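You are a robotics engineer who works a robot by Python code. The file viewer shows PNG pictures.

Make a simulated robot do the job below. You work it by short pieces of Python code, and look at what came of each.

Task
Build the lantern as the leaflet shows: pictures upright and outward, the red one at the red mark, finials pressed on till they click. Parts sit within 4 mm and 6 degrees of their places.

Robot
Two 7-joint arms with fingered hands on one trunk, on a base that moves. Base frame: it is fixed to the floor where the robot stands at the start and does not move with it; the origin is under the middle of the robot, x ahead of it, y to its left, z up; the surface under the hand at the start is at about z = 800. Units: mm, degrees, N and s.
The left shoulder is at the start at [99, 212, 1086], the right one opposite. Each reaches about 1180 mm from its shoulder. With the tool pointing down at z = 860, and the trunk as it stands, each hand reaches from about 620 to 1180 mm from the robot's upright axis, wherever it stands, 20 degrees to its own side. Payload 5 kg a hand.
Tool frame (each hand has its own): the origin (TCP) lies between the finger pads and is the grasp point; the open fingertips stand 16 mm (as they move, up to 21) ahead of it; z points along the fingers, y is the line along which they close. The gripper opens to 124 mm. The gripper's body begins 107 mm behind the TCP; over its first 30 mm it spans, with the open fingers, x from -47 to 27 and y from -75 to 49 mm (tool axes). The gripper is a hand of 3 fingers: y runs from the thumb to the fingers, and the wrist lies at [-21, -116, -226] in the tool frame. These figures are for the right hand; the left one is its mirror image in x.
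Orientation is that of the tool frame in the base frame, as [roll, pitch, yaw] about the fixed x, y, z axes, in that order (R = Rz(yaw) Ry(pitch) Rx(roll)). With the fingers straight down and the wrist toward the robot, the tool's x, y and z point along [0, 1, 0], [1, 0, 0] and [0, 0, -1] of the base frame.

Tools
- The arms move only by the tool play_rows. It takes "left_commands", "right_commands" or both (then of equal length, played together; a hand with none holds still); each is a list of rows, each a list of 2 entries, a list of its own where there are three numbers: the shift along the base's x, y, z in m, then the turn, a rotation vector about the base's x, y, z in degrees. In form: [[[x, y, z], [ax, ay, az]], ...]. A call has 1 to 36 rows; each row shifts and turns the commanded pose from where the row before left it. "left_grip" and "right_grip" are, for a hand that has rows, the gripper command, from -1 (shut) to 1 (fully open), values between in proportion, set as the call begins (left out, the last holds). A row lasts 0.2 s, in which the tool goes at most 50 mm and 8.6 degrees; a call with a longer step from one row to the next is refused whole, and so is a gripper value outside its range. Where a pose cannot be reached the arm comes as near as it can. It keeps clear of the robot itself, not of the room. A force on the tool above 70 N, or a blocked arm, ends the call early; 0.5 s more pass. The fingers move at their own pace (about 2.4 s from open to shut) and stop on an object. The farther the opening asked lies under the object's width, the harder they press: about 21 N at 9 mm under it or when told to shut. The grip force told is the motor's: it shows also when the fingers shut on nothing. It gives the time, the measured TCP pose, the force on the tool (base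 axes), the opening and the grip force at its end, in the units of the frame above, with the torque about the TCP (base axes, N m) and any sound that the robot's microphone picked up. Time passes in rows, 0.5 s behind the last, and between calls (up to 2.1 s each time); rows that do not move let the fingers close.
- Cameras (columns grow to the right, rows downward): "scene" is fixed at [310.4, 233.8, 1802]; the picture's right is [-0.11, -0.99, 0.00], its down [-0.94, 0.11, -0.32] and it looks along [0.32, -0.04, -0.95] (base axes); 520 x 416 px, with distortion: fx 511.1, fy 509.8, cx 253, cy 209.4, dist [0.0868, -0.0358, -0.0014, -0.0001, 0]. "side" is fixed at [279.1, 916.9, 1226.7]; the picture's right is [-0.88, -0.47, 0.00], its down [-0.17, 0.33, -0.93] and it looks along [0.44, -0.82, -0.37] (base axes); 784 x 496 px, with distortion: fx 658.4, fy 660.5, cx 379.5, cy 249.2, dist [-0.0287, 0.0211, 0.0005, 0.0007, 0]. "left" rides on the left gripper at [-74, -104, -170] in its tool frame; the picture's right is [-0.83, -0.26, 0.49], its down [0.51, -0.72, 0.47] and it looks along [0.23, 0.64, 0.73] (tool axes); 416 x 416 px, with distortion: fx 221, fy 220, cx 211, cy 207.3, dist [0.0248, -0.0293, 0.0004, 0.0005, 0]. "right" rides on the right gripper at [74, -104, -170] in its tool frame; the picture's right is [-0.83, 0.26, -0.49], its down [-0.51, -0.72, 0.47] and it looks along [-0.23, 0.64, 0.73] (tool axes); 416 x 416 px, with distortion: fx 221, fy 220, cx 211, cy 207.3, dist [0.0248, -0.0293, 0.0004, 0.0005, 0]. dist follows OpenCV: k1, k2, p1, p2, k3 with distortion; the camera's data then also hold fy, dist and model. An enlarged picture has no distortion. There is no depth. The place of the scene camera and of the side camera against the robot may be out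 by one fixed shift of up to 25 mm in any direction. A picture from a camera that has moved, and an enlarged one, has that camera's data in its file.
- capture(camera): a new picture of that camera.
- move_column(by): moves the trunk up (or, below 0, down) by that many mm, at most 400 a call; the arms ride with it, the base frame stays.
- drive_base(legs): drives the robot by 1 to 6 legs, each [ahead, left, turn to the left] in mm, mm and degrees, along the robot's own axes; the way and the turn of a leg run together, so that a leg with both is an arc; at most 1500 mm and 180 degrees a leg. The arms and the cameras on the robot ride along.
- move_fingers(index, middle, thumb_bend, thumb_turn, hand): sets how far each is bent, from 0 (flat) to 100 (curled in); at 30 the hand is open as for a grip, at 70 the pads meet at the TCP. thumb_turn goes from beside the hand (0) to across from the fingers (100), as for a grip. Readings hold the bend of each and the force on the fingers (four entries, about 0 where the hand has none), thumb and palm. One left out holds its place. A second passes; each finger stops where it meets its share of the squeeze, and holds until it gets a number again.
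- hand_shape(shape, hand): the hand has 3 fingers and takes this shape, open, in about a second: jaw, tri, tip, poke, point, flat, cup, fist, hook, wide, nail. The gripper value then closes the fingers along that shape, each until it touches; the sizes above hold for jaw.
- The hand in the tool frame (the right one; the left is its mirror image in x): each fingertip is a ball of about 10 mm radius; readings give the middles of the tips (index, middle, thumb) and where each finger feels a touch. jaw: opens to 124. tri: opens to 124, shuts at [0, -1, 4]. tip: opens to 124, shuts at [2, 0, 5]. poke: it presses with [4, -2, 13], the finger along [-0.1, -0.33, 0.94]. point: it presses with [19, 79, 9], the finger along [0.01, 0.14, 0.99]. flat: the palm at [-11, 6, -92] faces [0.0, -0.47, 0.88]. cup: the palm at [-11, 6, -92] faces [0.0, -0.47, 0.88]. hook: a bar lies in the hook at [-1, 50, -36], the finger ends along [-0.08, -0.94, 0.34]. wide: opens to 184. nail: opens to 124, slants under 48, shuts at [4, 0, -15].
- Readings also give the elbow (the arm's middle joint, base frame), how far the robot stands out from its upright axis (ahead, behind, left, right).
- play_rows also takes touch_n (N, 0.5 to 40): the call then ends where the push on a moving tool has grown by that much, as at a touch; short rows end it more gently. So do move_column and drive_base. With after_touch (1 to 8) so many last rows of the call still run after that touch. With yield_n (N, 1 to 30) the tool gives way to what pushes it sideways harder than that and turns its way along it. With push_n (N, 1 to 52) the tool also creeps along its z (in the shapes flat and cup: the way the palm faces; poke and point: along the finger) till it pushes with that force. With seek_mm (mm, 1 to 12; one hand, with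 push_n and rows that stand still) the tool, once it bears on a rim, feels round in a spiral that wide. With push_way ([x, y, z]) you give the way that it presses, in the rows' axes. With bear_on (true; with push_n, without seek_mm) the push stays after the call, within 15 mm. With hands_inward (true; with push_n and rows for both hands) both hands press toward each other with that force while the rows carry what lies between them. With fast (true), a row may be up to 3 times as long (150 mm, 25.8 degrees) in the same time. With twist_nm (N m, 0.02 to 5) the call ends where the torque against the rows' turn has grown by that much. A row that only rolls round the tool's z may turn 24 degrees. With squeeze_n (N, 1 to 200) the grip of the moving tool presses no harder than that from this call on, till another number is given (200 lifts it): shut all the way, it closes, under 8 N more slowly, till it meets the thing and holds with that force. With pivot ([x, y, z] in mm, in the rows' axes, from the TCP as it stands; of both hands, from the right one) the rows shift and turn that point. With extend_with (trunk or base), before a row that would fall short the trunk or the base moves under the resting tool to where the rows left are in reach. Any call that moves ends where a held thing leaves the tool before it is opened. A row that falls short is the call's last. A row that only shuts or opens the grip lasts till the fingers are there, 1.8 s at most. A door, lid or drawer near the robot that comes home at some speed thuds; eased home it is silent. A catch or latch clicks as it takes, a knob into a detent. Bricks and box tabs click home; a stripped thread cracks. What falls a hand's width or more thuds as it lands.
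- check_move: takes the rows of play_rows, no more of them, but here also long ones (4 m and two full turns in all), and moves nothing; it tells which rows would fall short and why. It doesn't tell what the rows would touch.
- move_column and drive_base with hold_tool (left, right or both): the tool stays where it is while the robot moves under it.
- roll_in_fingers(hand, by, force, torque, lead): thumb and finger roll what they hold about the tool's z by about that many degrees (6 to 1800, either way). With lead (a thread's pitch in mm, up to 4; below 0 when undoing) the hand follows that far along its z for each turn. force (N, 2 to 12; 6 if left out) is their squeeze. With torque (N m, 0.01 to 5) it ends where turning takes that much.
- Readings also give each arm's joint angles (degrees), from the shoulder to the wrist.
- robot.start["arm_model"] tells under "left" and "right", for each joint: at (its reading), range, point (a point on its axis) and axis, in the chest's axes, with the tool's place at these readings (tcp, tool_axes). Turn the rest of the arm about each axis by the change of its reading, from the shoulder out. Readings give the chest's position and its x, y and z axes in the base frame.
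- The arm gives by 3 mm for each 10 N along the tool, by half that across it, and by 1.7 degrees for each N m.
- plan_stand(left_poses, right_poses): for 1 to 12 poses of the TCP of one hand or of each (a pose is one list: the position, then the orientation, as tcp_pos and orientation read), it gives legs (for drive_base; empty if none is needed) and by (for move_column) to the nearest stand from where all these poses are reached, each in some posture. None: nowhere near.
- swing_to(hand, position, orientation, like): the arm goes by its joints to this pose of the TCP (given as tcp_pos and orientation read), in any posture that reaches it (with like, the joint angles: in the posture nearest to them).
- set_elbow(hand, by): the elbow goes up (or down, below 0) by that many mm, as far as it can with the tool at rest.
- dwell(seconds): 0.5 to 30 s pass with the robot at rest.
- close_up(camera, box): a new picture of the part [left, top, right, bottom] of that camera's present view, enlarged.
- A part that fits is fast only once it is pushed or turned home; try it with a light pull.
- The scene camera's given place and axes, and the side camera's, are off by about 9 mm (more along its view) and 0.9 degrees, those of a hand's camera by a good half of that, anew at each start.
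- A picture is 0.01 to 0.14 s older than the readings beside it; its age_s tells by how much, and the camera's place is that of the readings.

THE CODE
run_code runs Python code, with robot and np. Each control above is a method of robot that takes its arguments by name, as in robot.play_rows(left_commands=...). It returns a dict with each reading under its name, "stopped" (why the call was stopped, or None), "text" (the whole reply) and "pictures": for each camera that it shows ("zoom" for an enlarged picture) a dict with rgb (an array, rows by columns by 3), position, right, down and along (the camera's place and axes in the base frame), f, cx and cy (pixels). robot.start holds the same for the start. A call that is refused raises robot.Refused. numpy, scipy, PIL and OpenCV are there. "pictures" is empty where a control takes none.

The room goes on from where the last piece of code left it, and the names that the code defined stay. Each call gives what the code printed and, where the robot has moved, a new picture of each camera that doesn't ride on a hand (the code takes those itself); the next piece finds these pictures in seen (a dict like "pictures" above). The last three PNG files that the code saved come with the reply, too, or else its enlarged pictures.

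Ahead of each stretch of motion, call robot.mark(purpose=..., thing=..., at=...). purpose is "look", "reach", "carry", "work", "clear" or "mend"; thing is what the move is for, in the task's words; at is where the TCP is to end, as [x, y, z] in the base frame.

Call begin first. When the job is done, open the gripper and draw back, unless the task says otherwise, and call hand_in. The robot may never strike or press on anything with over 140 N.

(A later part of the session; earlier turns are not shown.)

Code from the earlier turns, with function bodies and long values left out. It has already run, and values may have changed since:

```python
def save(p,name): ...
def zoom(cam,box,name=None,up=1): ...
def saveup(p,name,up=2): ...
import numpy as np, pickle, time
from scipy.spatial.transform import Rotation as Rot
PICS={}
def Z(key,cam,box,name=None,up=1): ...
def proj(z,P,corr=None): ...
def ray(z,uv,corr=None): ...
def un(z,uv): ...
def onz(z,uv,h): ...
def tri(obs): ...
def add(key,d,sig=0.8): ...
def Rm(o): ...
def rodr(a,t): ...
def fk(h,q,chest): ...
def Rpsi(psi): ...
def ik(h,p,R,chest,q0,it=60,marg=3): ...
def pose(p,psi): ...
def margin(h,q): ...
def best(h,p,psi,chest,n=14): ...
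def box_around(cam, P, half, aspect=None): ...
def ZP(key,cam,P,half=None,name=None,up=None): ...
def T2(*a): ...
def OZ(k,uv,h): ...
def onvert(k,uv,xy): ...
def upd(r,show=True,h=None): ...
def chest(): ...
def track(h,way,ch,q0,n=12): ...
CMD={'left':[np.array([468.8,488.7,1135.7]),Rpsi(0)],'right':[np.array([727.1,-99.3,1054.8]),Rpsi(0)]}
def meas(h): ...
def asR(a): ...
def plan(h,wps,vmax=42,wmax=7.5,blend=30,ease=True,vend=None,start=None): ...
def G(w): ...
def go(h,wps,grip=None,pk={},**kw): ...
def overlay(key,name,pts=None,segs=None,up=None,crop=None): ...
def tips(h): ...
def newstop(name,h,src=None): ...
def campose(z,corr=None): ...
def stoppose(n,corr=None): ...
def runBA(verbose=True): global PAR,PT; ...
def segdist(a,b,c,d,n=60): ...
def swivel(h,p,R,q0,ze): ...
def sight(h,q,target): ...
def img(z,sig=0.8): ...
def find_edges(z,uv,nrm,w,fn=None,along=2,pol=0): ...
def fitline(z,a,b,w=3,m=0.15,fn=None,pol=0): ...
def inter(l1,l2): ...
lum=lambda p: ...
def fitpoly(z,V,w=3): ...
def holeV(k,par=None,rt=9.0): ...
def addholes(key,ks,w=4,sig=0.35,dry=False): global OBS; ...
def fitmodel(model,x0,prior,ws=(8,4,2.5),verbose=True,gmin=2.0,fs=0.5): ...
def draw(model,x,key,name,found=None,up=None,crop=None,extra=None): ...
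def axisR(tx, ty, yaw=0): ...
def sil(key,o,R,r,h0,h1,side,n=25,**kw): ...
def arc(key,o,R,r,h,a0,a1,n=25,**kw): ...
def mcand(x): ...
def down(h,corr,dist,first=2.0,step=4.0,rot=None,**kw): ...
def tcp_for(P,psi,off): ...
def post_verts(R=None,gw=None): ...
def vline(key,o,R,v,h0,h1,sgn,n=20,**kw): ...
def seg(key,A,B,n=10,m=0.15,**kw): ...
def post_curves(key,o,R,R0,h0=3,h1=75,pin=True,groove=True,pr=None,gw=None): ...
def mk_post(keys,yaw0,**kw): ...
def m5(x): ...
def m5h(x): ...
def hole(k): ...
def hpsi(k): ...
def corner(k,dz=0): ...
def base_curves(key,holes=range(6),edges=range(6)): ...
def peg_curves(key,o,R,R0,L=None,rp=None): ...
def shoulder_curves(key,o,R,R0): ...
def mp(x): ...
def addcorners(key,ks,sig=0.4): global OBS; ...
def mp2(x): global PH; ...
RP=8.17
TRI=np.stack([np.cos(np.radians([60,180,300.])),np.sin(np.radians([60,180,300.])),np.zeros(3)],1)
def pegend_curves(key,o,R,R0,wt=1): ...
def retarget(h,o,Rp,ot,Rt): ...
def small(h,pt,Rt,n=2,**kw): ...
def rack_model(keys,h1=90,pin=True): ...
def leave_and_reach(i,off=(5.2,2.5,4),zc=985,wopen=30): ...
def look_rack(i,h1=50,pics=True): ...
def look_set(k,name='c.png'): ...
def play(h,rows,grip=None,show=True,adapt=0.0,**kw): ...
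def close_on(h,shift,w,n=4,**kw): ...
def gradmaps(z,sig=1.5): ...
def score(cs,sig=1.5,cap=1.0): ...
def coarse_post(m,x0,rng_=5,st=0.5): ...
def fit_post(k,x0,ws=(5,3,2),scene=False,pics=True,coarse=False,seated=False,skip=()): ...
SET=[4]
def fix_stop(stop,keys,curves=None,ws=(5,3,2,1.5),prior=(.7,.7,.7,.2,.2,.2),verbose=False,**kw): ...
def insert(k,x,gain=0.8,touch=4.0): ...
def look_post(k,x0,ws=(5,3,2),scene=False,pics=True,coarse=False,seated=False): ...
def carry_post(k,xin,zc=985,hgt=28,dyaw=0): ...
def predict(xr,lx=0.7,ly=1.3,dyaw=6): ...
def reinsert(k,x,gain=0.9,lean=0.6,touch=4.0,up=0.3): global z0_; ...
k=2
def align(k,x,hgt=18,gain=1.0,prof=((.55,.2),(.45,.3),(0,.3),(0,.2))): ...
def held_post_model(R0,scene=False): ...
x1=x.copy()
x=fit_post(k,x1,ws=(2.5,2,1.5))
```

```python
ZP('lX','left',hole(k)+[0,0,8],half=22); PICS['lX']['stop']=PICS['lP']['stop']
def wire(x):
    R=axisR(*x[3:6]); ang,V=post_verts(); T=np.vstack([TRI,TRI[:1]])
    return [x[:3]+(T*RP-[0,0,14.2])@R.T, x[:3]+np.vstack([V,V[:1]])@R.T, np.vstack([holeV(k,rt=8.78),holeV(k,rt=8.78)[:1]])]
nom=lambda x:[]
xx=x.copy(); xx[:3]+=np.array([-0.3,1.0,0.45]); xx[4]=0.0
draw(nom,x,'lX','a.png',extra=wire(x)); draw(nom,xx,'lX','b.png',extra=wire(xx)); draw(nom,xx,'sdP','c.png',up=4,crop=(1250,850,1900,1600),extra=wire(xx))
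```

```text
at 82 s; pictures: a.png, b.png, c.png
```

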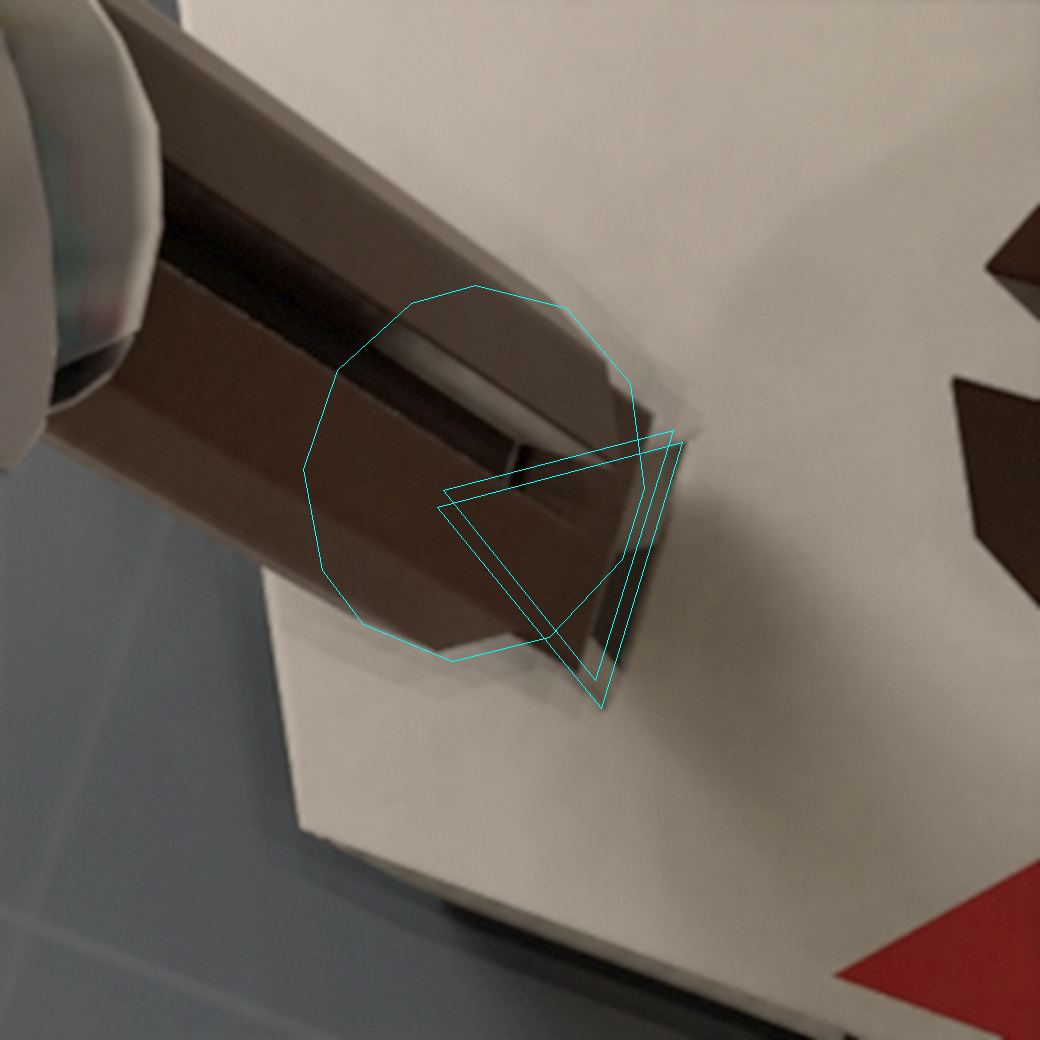

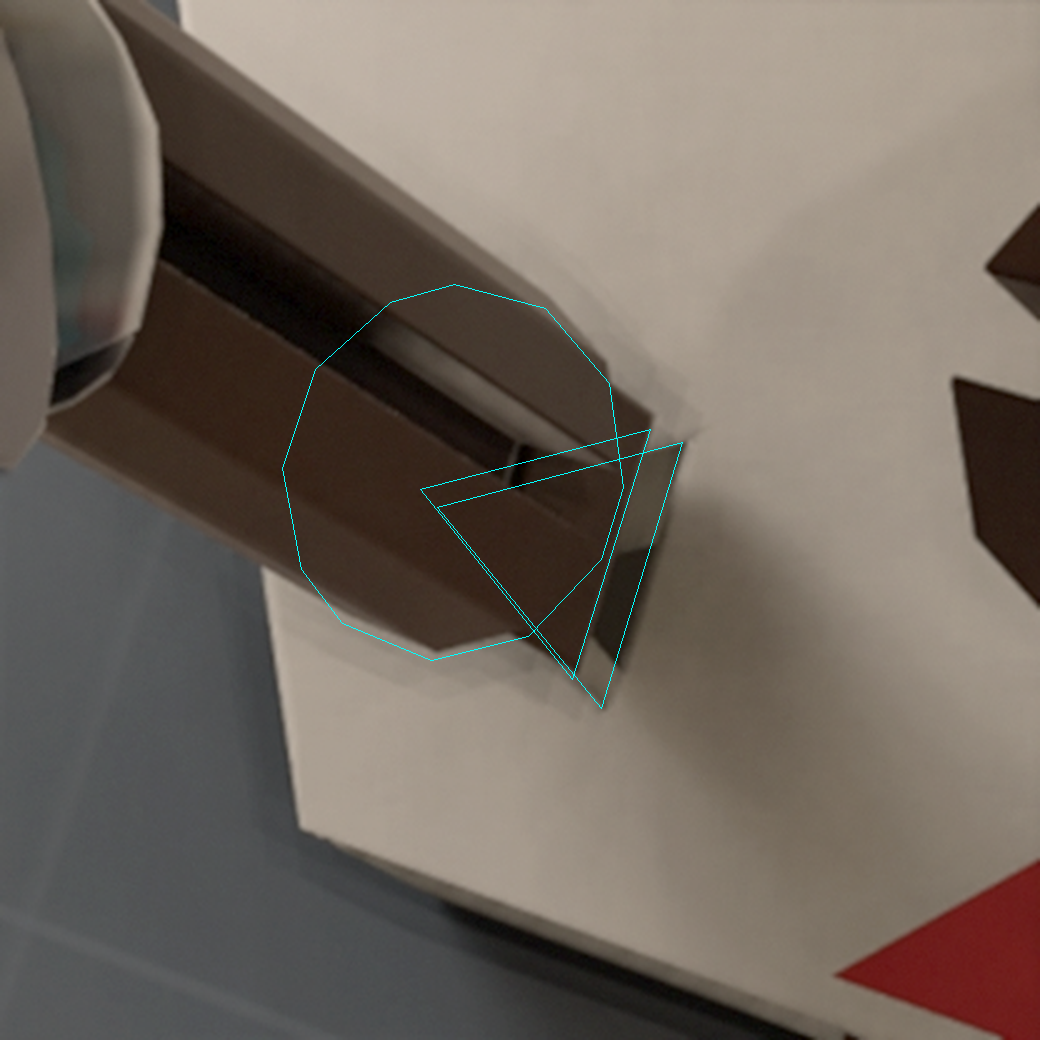

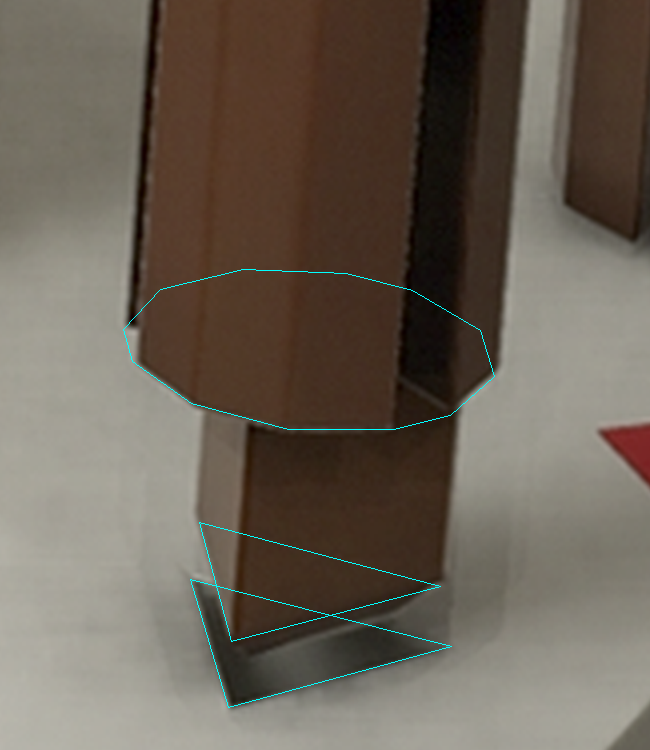

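```python
x=look_post(k,xx,ws=(3,2,1.5),pics=False)
ZP('lX','left',hole(k)+[0,0,8],half=22); PICS['lX']['stop']=PICS['lP']['stop']
draw(nom,x,'lX','b.png',extra=wire(x)); draw(nom,x,'sdP','c.png',up=4,crop=(1250,850,1900,1600),extra=wire(x))
```

```text
P26 corr [-0.36  0.16 -1.26 -0.01  0.13 -0.03] sd [0.23 0.21 0.23 0.1  0.12 0.05] inliers 131 true-cmd [ 0.61 -0.1  -0.37]
  sdP:R 20/20 sdP:L 20/20 sdP:g+ 20/20 sdP:g- 20/20 sdQ:R 20/20 sdQ:L 16/20 sdQ:g+ 20/20 sdQ:g- 20/20 sdQ:sil+1 6/6 sdQ:sil-1 6/6 sdQ:arc116 6/6 sdP:sh 4/4 sdP:sh 4/4 sdP:sh 4/4 sdP:sh 4/4 lP:R 20/20 lP:L 20/20 sdP:pR 6/6 sdP:pL 4/6 lP:end 3/10 sdP:end 10/10 lP:g+ 13/20 lP:g- 20/20 lP:hsh 6/6 lP:hsh 6/6 lP:hsh 3/6 lP:hsh 6/6
post [499.42 180.77 846.95  -0.15  -0.28  26.06] sd [0.02 0.05 0.04 0.04 0.1  0.14] 
 peg end - hole [ 0.38 -0.39  2.04] yaw err -0.92
at 82 s; pictures: b.png, c.png
```

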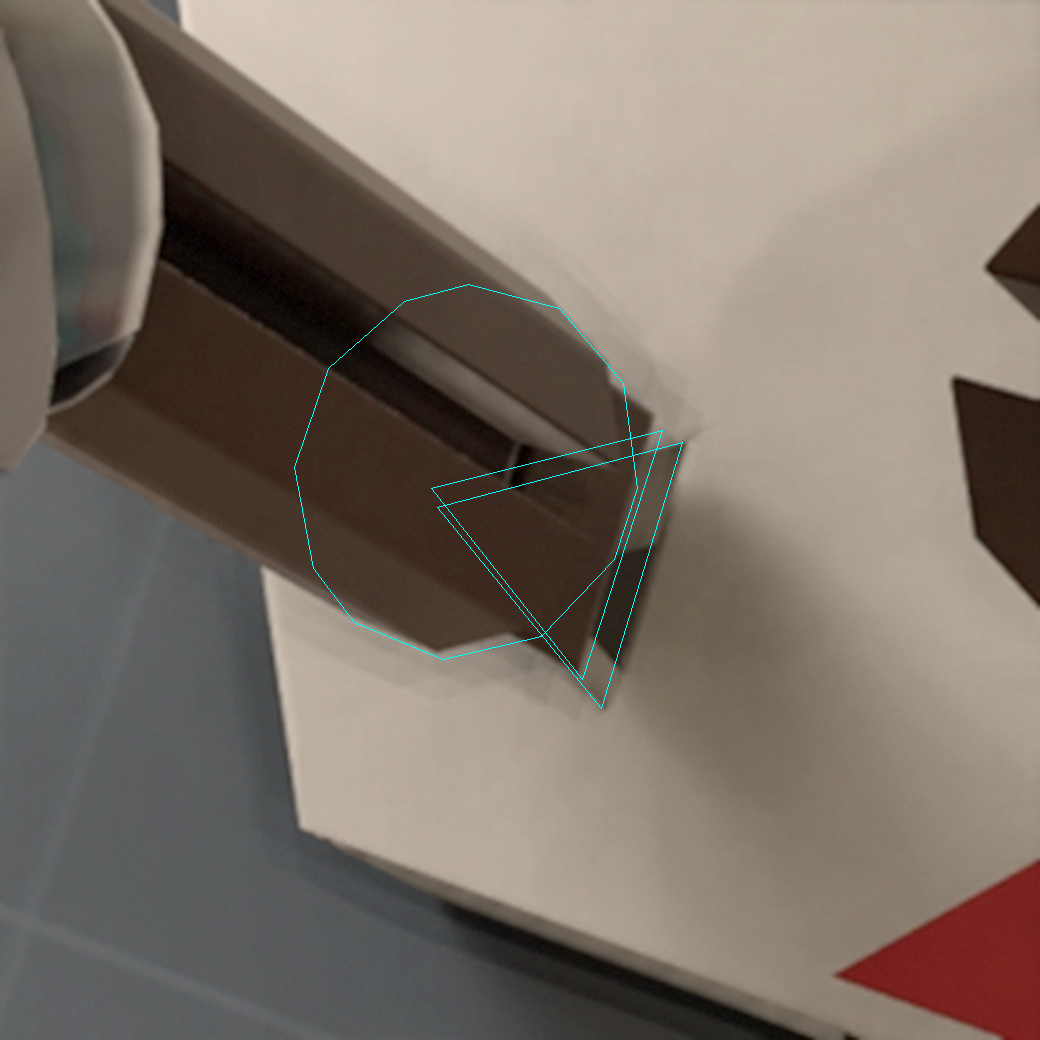

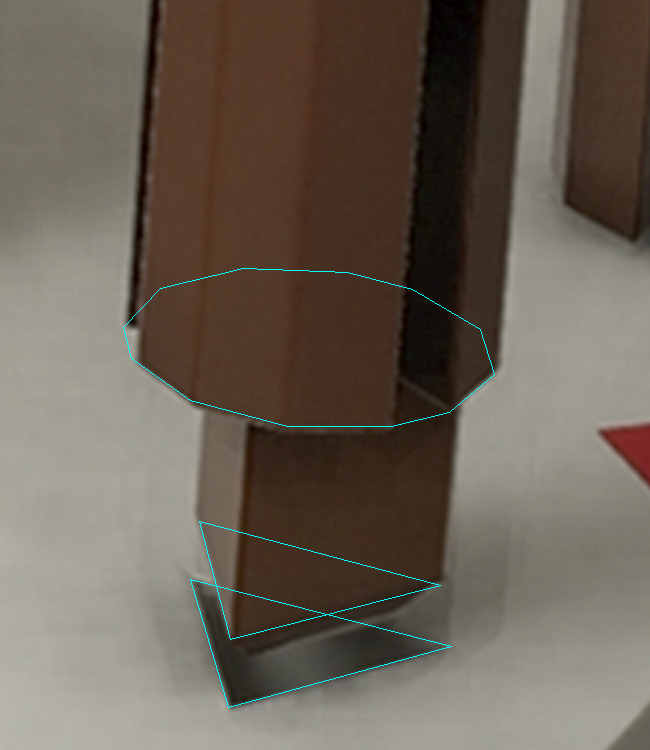

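```python
x[1]+=0.35
z0_=CMD['left'][0][2]
x=insert(k,x,gain=0.9,touch=3.5)
```

```text
t=83.8 stopped=None
 left pos [504.1, 175.1, 922.5] ori [180.0, 2.6, 127.1] F [0.2, -0.8, 0.9] T [0.01, 0.01, -0.04] w 9.5 gf 9.5 q [62.1, 38.9, -48.7, 123.6, 19.0, -112.4, 86.5]
  meas-cmd [0.41 0.31 0.73] [-0.06 -0.04 -0.29]
[0.5, 7.5, 0.0, 0.1, 8.1, 0.1]
shoulder height expected -1.1999999999977717
P27 corr [-0.06  0.66  0.01  0.05  0.15 -0.01] sd [0.18 0.19 0.22 0.1  0.12 0.05] inliers 110 true-cmd [0.35 0.97 0.74]
  sdP:R 20/20 sdP:L 20/20 sdP:g+ 20/20 sdP:g- 20/20 sdQ:R 20/20 sdQ:L 16/20 sdQ:g+ 20/20 sdQ:g- 20/20 sdQ:sil+1 5/6 sdQ:sil-1 6/6 sdQ:arc116 6/6 sdP:sh 4/4 sdP:sh 4/4 sdP:sh 4/4 sdP:sh 4/4 lP:R 20/20 lP:L 15/20 lP:g+ 1/20 lP:g- 20/20 lP:hsh 6/6 lP:hsh 6/6 lP:hsh 6/6 lP:hsh 6/6
post [499.07 180.94 829.38  -0.09   0.16  25.78] sd [0.02 0.05 0.06 0.04 0.1  0.15] 
 peg end - hole [  0.02  -0.34 -15.53] yaw err -1.20
at 84 s; pictures: scene, side, a.png, b.png
```

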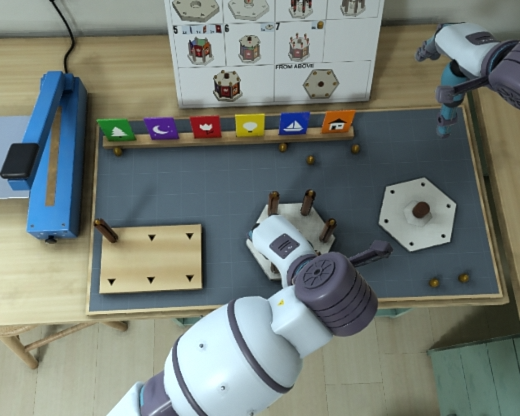

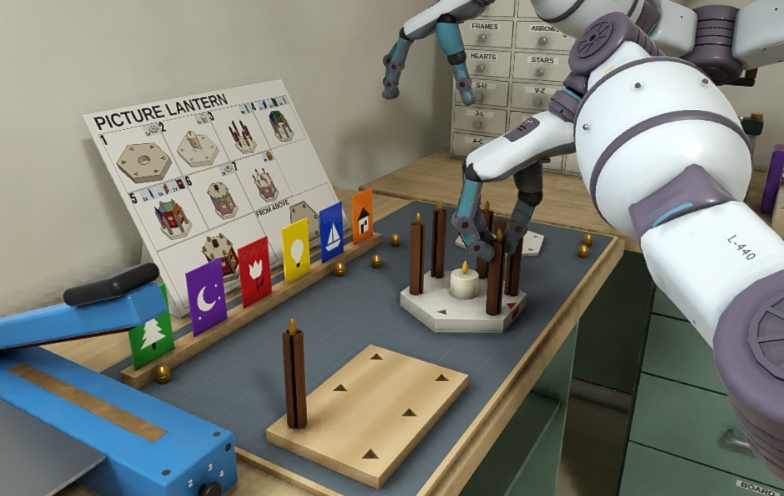

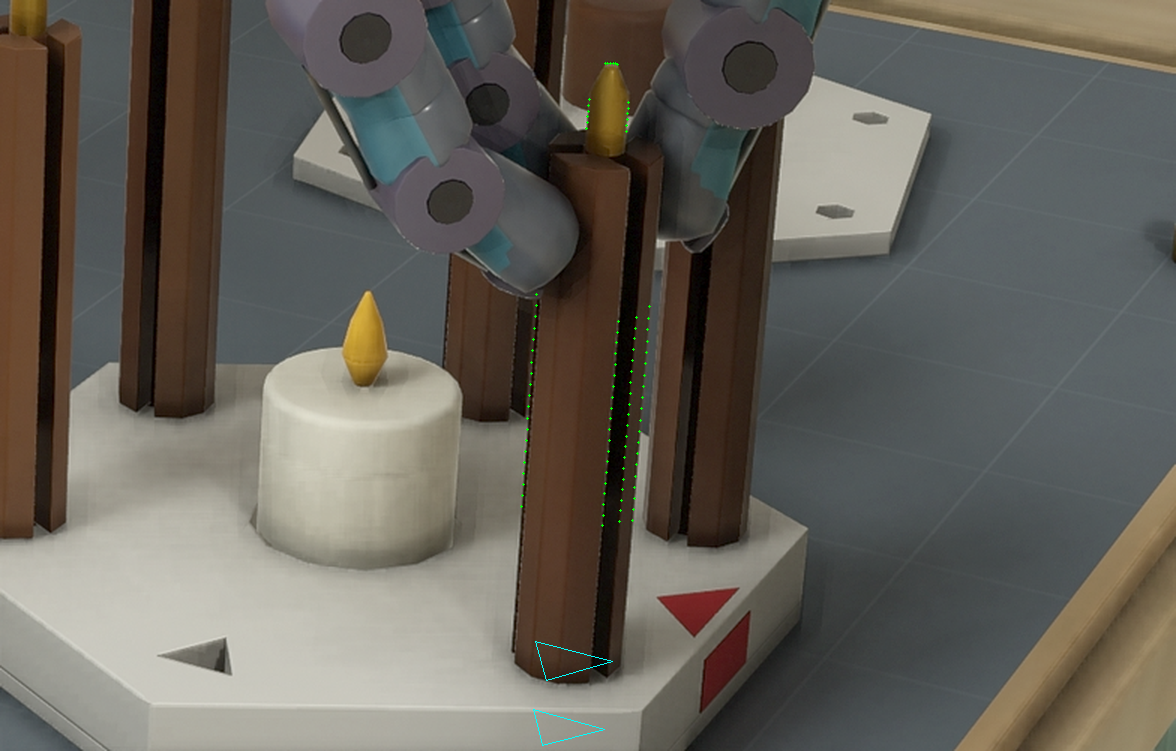

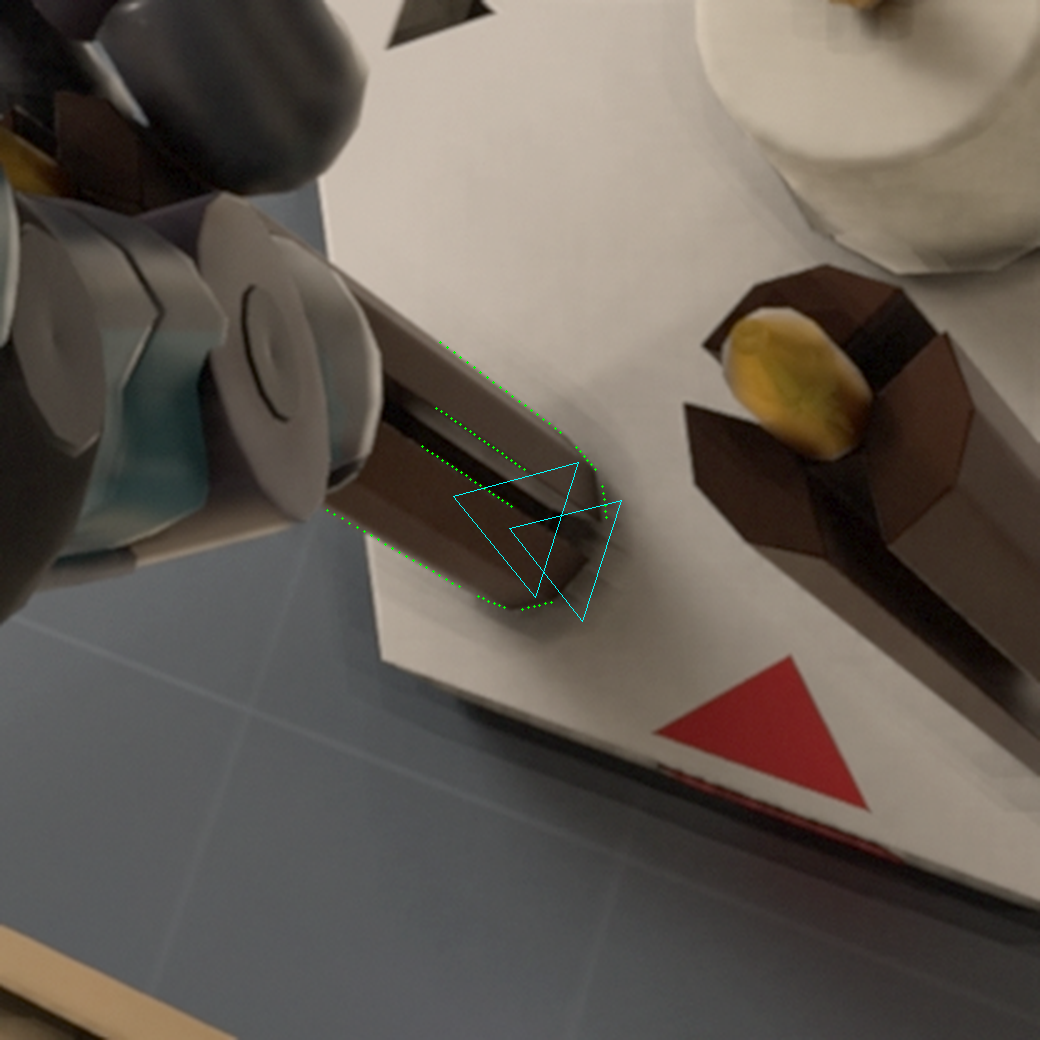

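```python
SET.append(2)
g=leave_and_reach(0,off=(4.6,0.4,4))
xr=look_rack(0)
```

```text
t=88.5 stopped=None
 left pos [591.9, 489.2, 917.6] ori [179.9, 0.2, 87.2] F [-0.5, 0.7, 0.0] T [-0.01, 0.0, -0.03] w 30.2 gf 0.1 q [61.1, 70.2, -42.7, 99.4, 60.2, -55.1, 24.0]
  meas-cmd [-0.26 -0.36 -0.4 ] [-0.2  -0.09  0.21]
[[-8.1, 23.9, 5.1], [15.8, 25.2, 4.9], [1.0, -26.2, 2.9]]
post [593.23 494.36 825.2    0.05  -0.08  -2.62] grip point in tool [5.11 1.16 3.38]
at 88 s; pictures: scene, side, a.png, b.png
```

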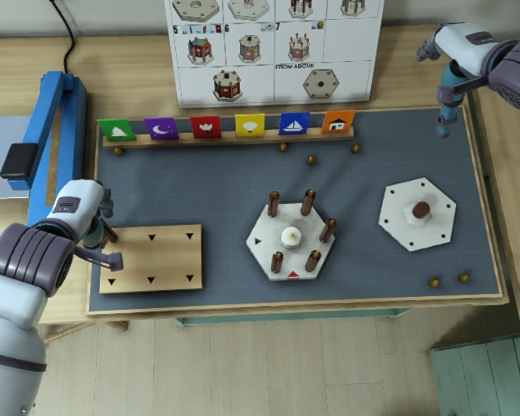

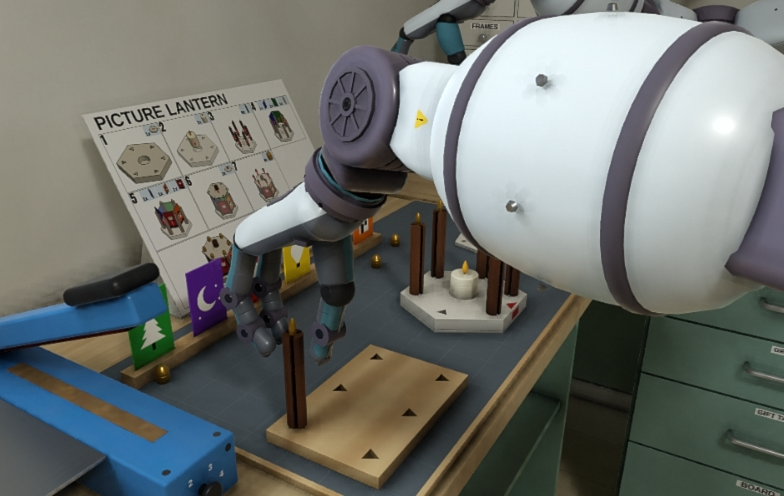

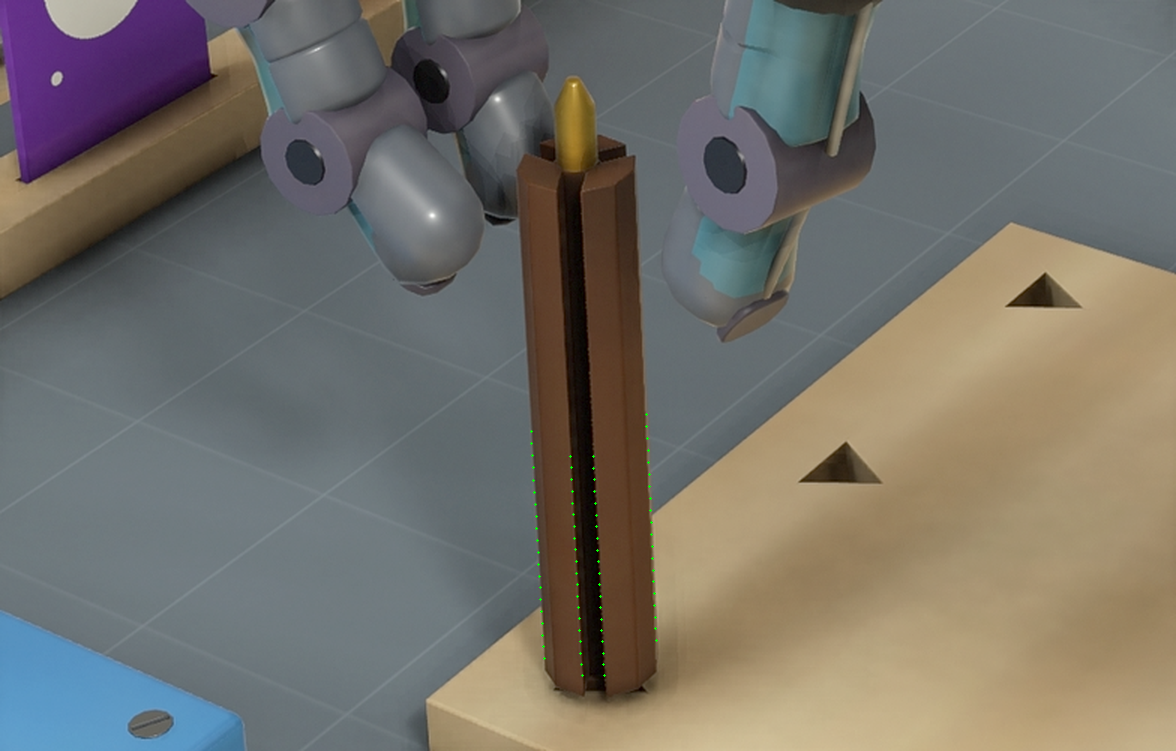

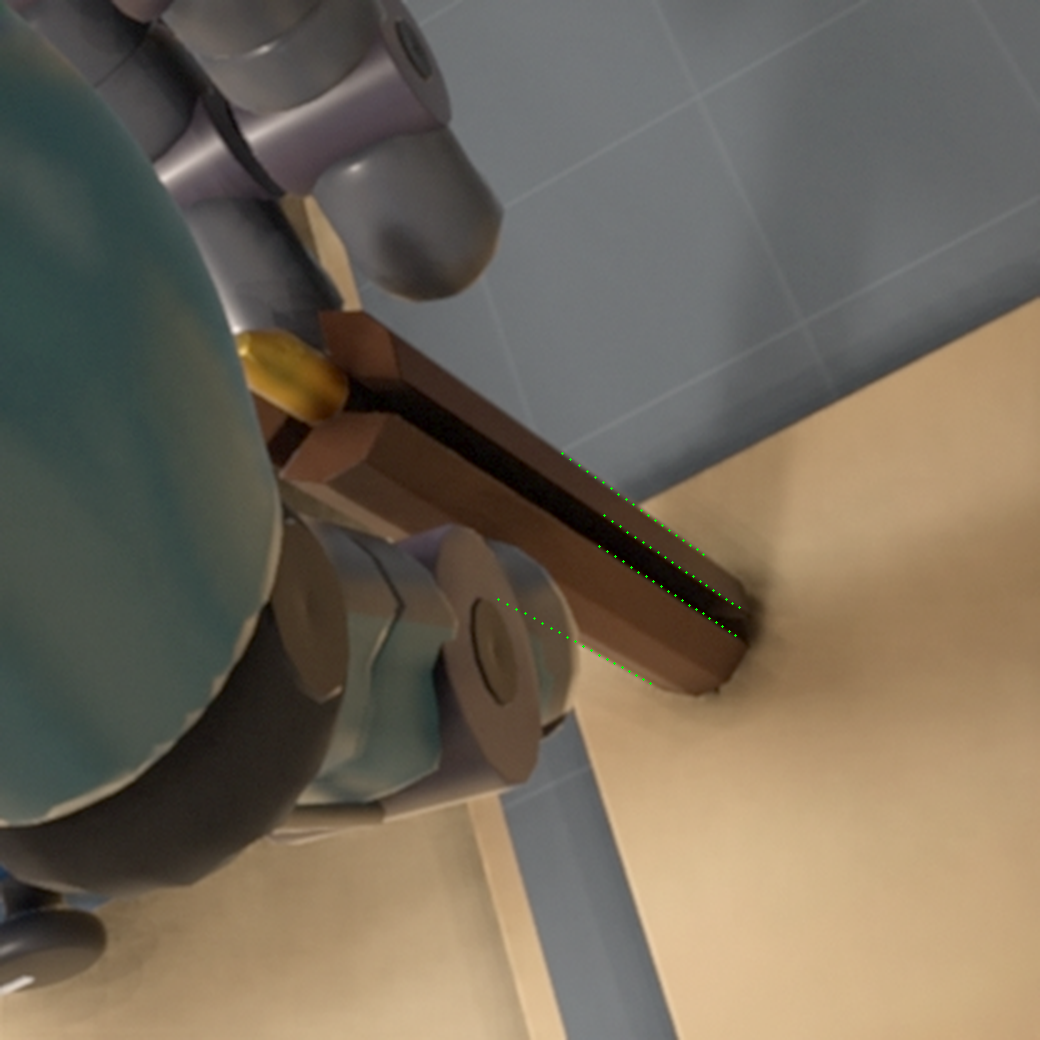

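```python
r=close_on('left',[1.0,-1.0,0],4,n=5)
xr=look_rack(0,pics=False)
assert min(r['left_finger forces'][0],r['left_finger forces'][1],r['left_finger forces'][4])>1.5 and abs(xr[3])<1 and abs(xr[4])<1
k=1
r=carry_post(k,predict(xr,0.5,1.3,6),hgt=20); print(r['left_finger forces'])
x=look_post(k,[*(hole(k)+[0,0,20]),0,0,hpsi(k)],coarse=True,ws=(8,5,3,2),pics=False); x=fit_post(k,x,ws=(4,3,2))
```

```text
t=90.1 stopped=None
 left pos [593.0, 489.2, 918.6] ori [179.9, 0.1, 87.0] F [0.6, 0.1, -1.1] T [0.0, 0.02, -0.04] w 10.3 gf 13.2 q [61.2, 70.0, -42.7, 99.4, 60.0, -55.2, 24.0]
  meas-cmd [-0.16  0.64  0.6 ] [-0.11 -0.09  0.01]
[[-9.3, 10.6, 3.6], [16.0, 14.8, 4.7], [-1.1, -16.2, 2.4]] [4.9, 7.7, 0.0, 0.0, 11.0, 0.1] [[-3.7, 7.9, 4.4], [11.6, 9.0, 5.1], [2.3, -7.8, 2.9]]
post [593.76 493.76 825.2    0.92   0.25   0.8 ] grip point in tool [5.07 1.93 4.41]
t=93.0 stopped=None
 left pos [552.9, 209.0, 941.4] ori [178.1, -0.8, 47.5] F [0.2, 0.7, -0.3] T [-0.01, 0.01, -0.03] w 11.9 gf 12.4 q [67.8, 55.8, -48.1, 112.0, 66.1, -61.7, 2.9]
  meas-cmd [ 0.18  0.71 -0.47] [0.21 0.23 0.32]
[4.6, 8.7, 0.0, 0.0, 10.0, 0.1]
P30 corr [ 1.66 -1.74 -0.33 -0.05  0.11 -0.08] sd [0.24 0.2  0.24 0.1  0.12 0.07] inliers 79 true-cmd [ 1.83 -1.03 -0.8 ]
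coarse [557.24 214.33 849.27   0.5   -2.   -33.02]
  sdP:R 20/20 sdP:L 19/20 sdP:g+ 20/20 sdP:g- 20/20 sdQ:R 20/20 sdQ:L 11/20 sdQ:g+ 20/20 sdQ:g- 20/20 sdQ:sil+1 5/6 sdQ:sil-1 5/6 sdQ:arc116 6/6 sdP:sh 4/4 sdP:sh 4/4 sdP:sh 4/4 sdP:sh 4/4 lP:R 20/20 lP:L 20/20 sdP:pR 6/6 sdP:pL 6/6 lP:end 5/10 sdP:end 10/10 lP:g+ 20/20 lP:g- 20/20 lP:hsh 6/6 lP:hsh 6/6
post [557.56 214.   848.86  -0.27  -1.22 -33.46] sd [0.03 0.05 0.04 0.05 0.09 0.16] 
 peg end - hole [-0.38  3.11  3.96] yaw err -0.44
  sdP:R 20/20 sdP:L 19/20 sdP:g+ 20/20 sdP:g- 20/20 sdQ:R 20/20 sdQ:L 11/20 sdQ:g+ 20/20 sdQ:g- 20/20 sdQ:sil+1 5/6 sdQ:sil-1 5/6 sdQ:arc116 6/6 sdP:sh 4/4 sdP:sh 4/4 sdP:sh 4/4 sdP:sh 4/4 lP:R 20/20 lP:L 20/20 sdP:pR 6/6 sdP:pL 6/6 lP:end 5/10 sdP:end 10/10 lP:g+ 20/20 lP:g- 20/20 lP:hsh 6/6 lP:hsh 6/6
post [557.56 214.   848.87  -0.27  -1.22 -33.47] sd [0.03 0.05 0.04 0.05 0.09 0.16] 
 peg end - hole [-0.38  3.11  3.96] yaw err -0.45
at 93 s; pictures: scene, side, a.png, b.png
```

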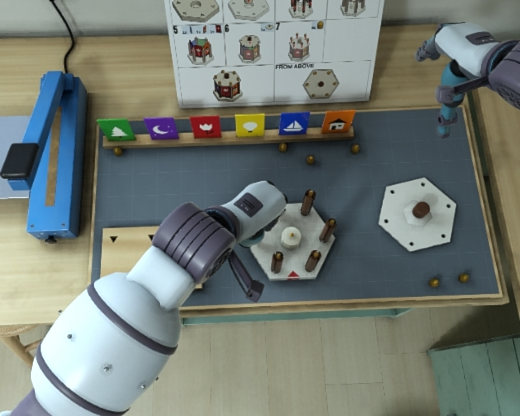

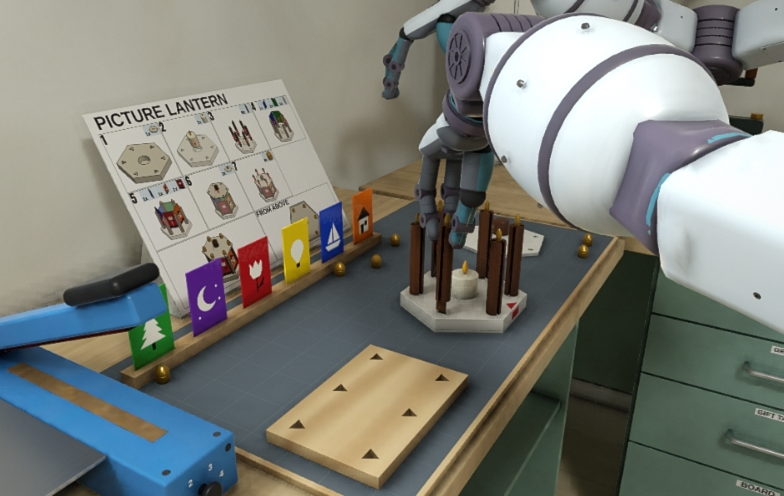

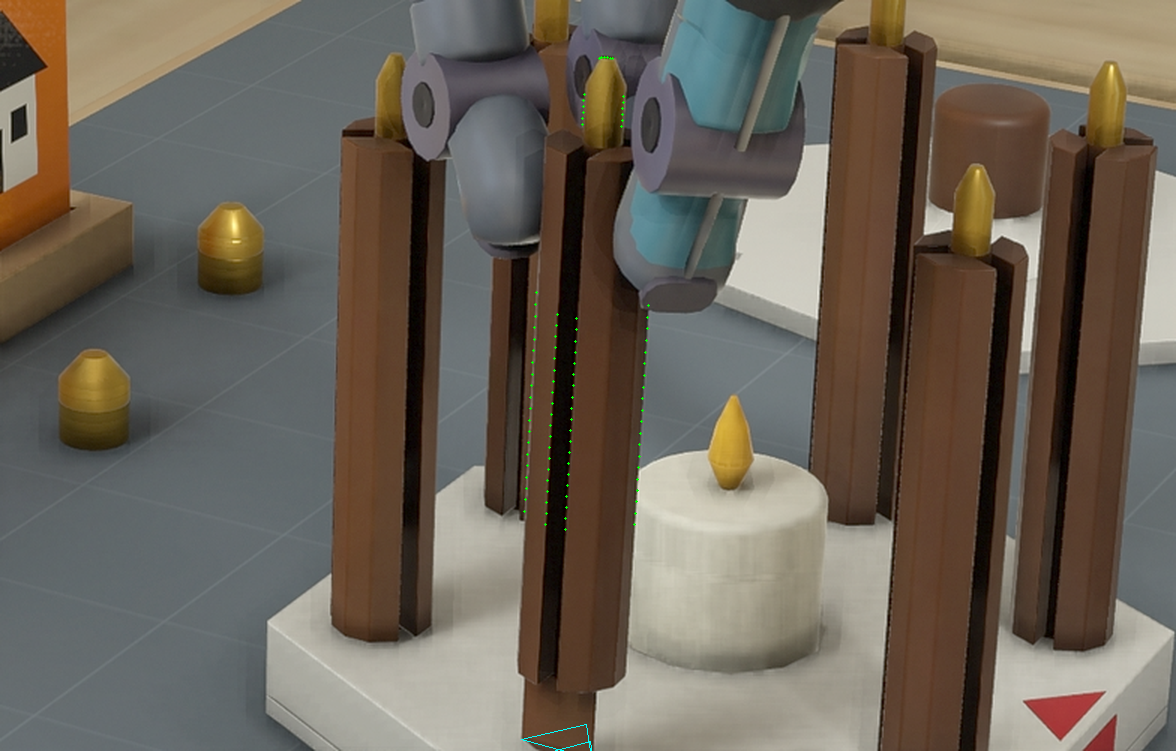

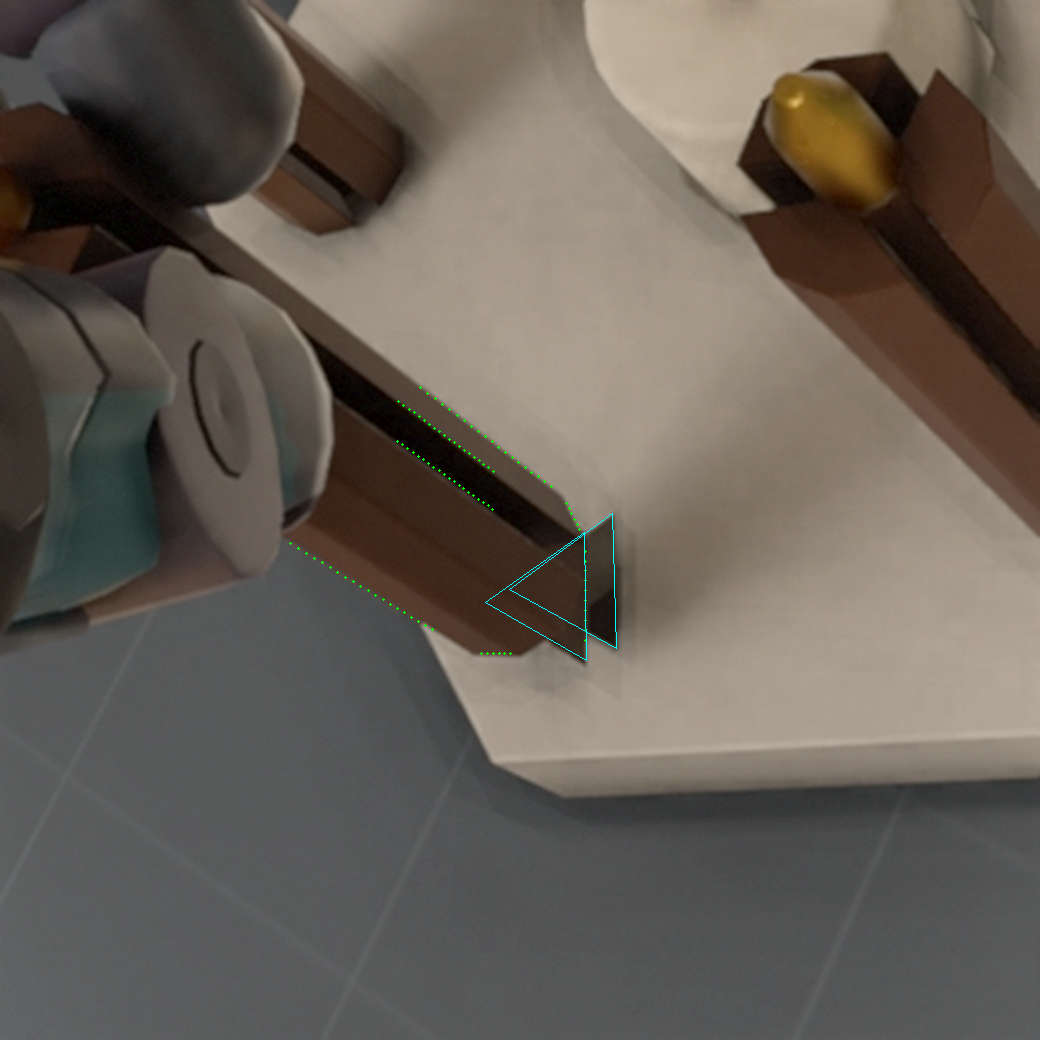

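```python
x=align(k,x,hgt=17.5,gain=0.8,prof=((.6,.3),(.4,.7)))
```

```text
t=93.7 stopped=None
 left pos [553.5, 206.7, 940.2] ori [177.1, -0.1, 47.5] F [0.5, 1.2, 0.5] T [0.0, 0.01, -0.01] w 12.3 gf 13.6 q [67.2, 55.9, -47.7, 111.8, 66.7, -60.5, 2.6]
  meas-cmd [-0.05 -0.37  0.38] [-0.01 -0.25 -0.04]
[4.6, 8.9, 0.1, 0.0, 10.6, 0.0] [[-9.3, 10.6, 3.6], [16.0, 14.8, 4.7], [-1.1, -16.2, 2.4]]
P31 corr [ 1.85 -1.43 -0.19  0.07  0.11 -0.05] sd [0.24 0.2  0.24 0.11 0.12 0.07] inliers 80 true-cmd [ 1.79 -1.8   0.19]
coarse [559.57 210.45 846.73  -1.     0.5  -33.02]
  sdP:R 20/20 sdP:L 16/20 sdP:g+ 20/20 sdP:g- 20/20 sdQ:R 20/20 sdQ:L 5/20 sdQ:g+ 20/20 sdQ:g- 20/20 sdQ:sil+1 6/6 sdQ:sil-1 4/6 sdQ:arc116 6/6 sdP:sh 4/4 sdP:sh 1/4 sdP:sh 4/4 sdP:sh 4/4 lP:R 20/20 lP:L 20/20 sdP:pR 6/6 sdP:pL 6/6 lP:end 7/10 sdP:end 10/10 lP:g+ 20/20 lP:g- 20/20 lP:hsh 6/6 lP:hsh 6/6
post [559.06 211.2  848.26  -0.31  -0.53 -33.33] sd [0.03 0.04 0.04 0.04 0.08 0.16] 
 peg end - hole [1.13 0.12 3.35] yaw err -0.31
  sdP:R 20/20 sdP:L 16/20 sdP:g+ 20/20 sdP:g- 20/20 sdQ:R 19/20 sdQ:L 4/20 sdQ:g+ 20/20 sdQ:g- 20/20 sdQ:sil+1 5/6 sdQ:sil-1 5/6 sdQ:arc116 6/6 sdP:sh 4/4 sdP:sh 4/4 sdP:sh 4/4 sdP:sh 4/4 lP:R 20/20 lP:L 20/20 sdP:pR 6/6 sdP:pL 6/6 lP:end 7/10 sdP:end 10/10 lP:g+ 20/20 lP:g- 20/20 lP:hsh 6/6 lP:hsh 6/6
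post [559.07 211.17 848.42  -0.34  -0.48 -33.35] sd [0.03 0.04 0.05 0.05 0.09 0.16] 
 peg end - hole [1.15 0.08 3.51] yaw err -0.33
at 94 s; pictures: scene, side, a.png, b.png
```

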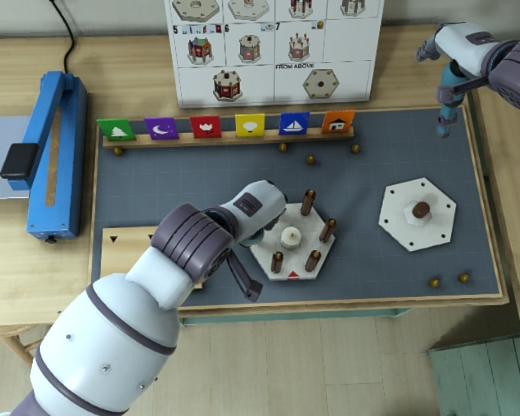

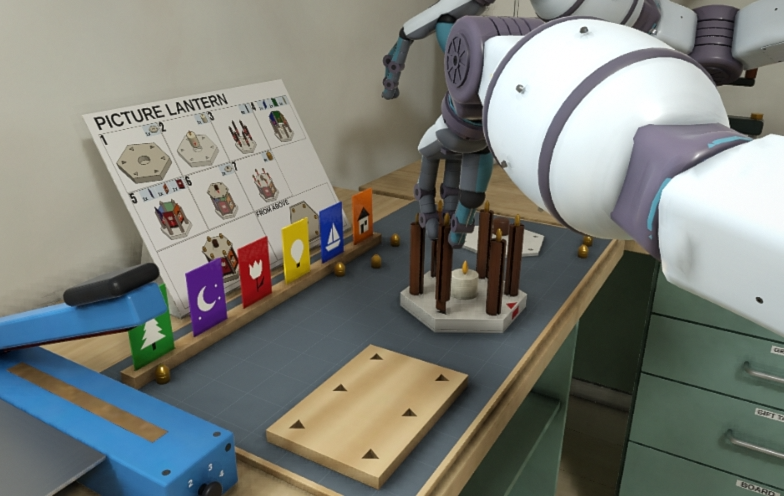

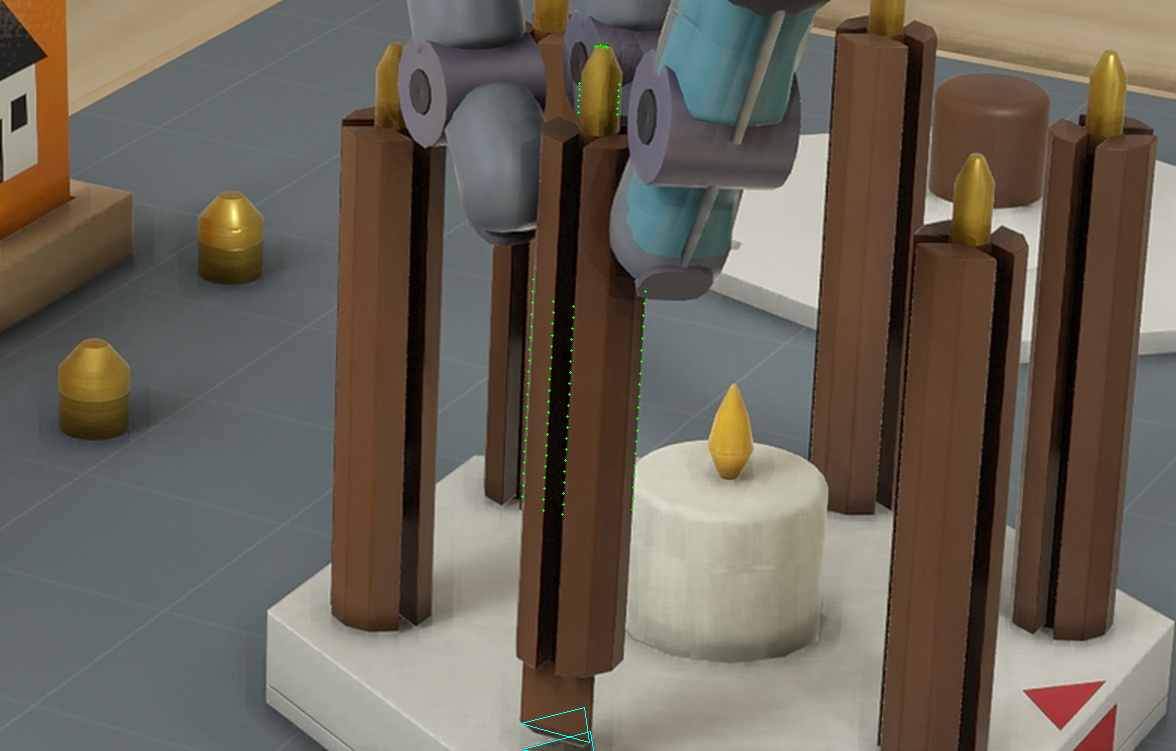

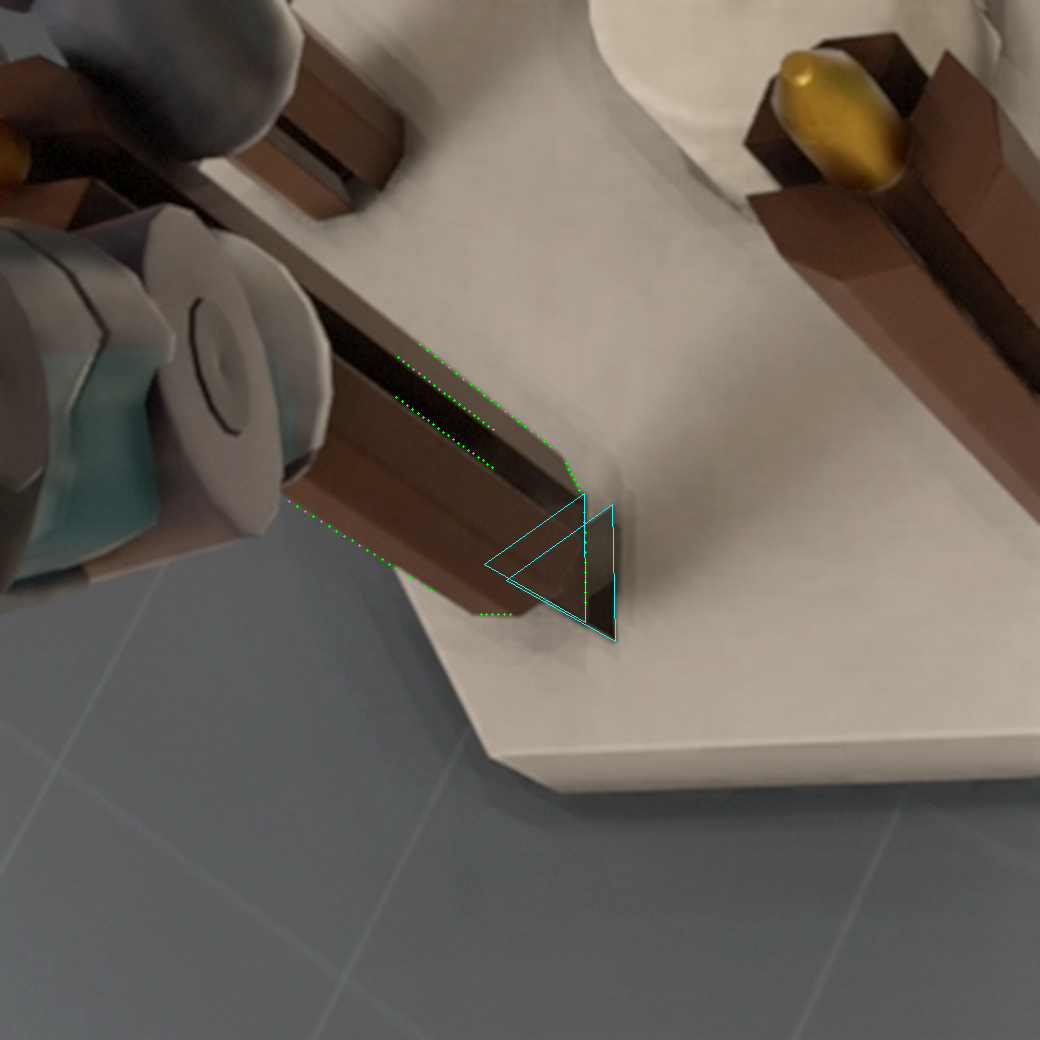

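```python
z0_=CMD['left'][0][2]
x=insert(k,x,gain=0.75)
```

```text
t=95.8 stopped=None
 left pos [551.6, 207.8, 921.6] ori [177.0, -0.1, 47.5] F [-0.3, -0.8, 2.6] T [0.01, -0.01, 0.01] w 12.4 gf 18.6 q [65.7, 55.6, -48.1, 111.2, 65.6, -58.8, 2.1]
  meas-cmd [-1.09  0.79  2.19] [-0.07 -0.32 -0.04]
[5.9, 11.2, 0.0, 0.0, 12.6, 0.0]
shoulder height expected -1.2000000000018645
P32 corr [ 0.12 -1.15 -1.22 -0.05  0.12  0.05] sd [0.19 0.15 0.22 0.09 0.11 0.07] inliers 78 true-cmd [-0.98 -0.36  0.97]
  sdP:R 20/20 sdP:L 20/20 sdP:g+ 20/20 sdP:g- 20/20 sdQ:R 19/20 sdQ:L 15/20 sdQ:g+ 20/20 sdQ:g- 20/20 sdQ:sil+1 6/6 sdQ:sil-1 6/6 sdQ:arc116 6/6 sdP:sh 4/4 sdP:sh 4/4 sdP:sh 4/4 sdP:sh 4/4 lP:R 20/20 lP:L 19/20 lP:g+ 20/20 lP:g- 20/20 lP:hsh 6/6 lP:hsh 6/6
post [558.13 210.79 829.27  -0.68  -0.19 -33.58] sd [0.03 0.05 0.05 0.05 0.1  0.15] 
 peg end - hole [  0.3   -0.38 -15.64] yaw err -0.55
at 96 s; pictures: scene, side, a.png, b.png
```

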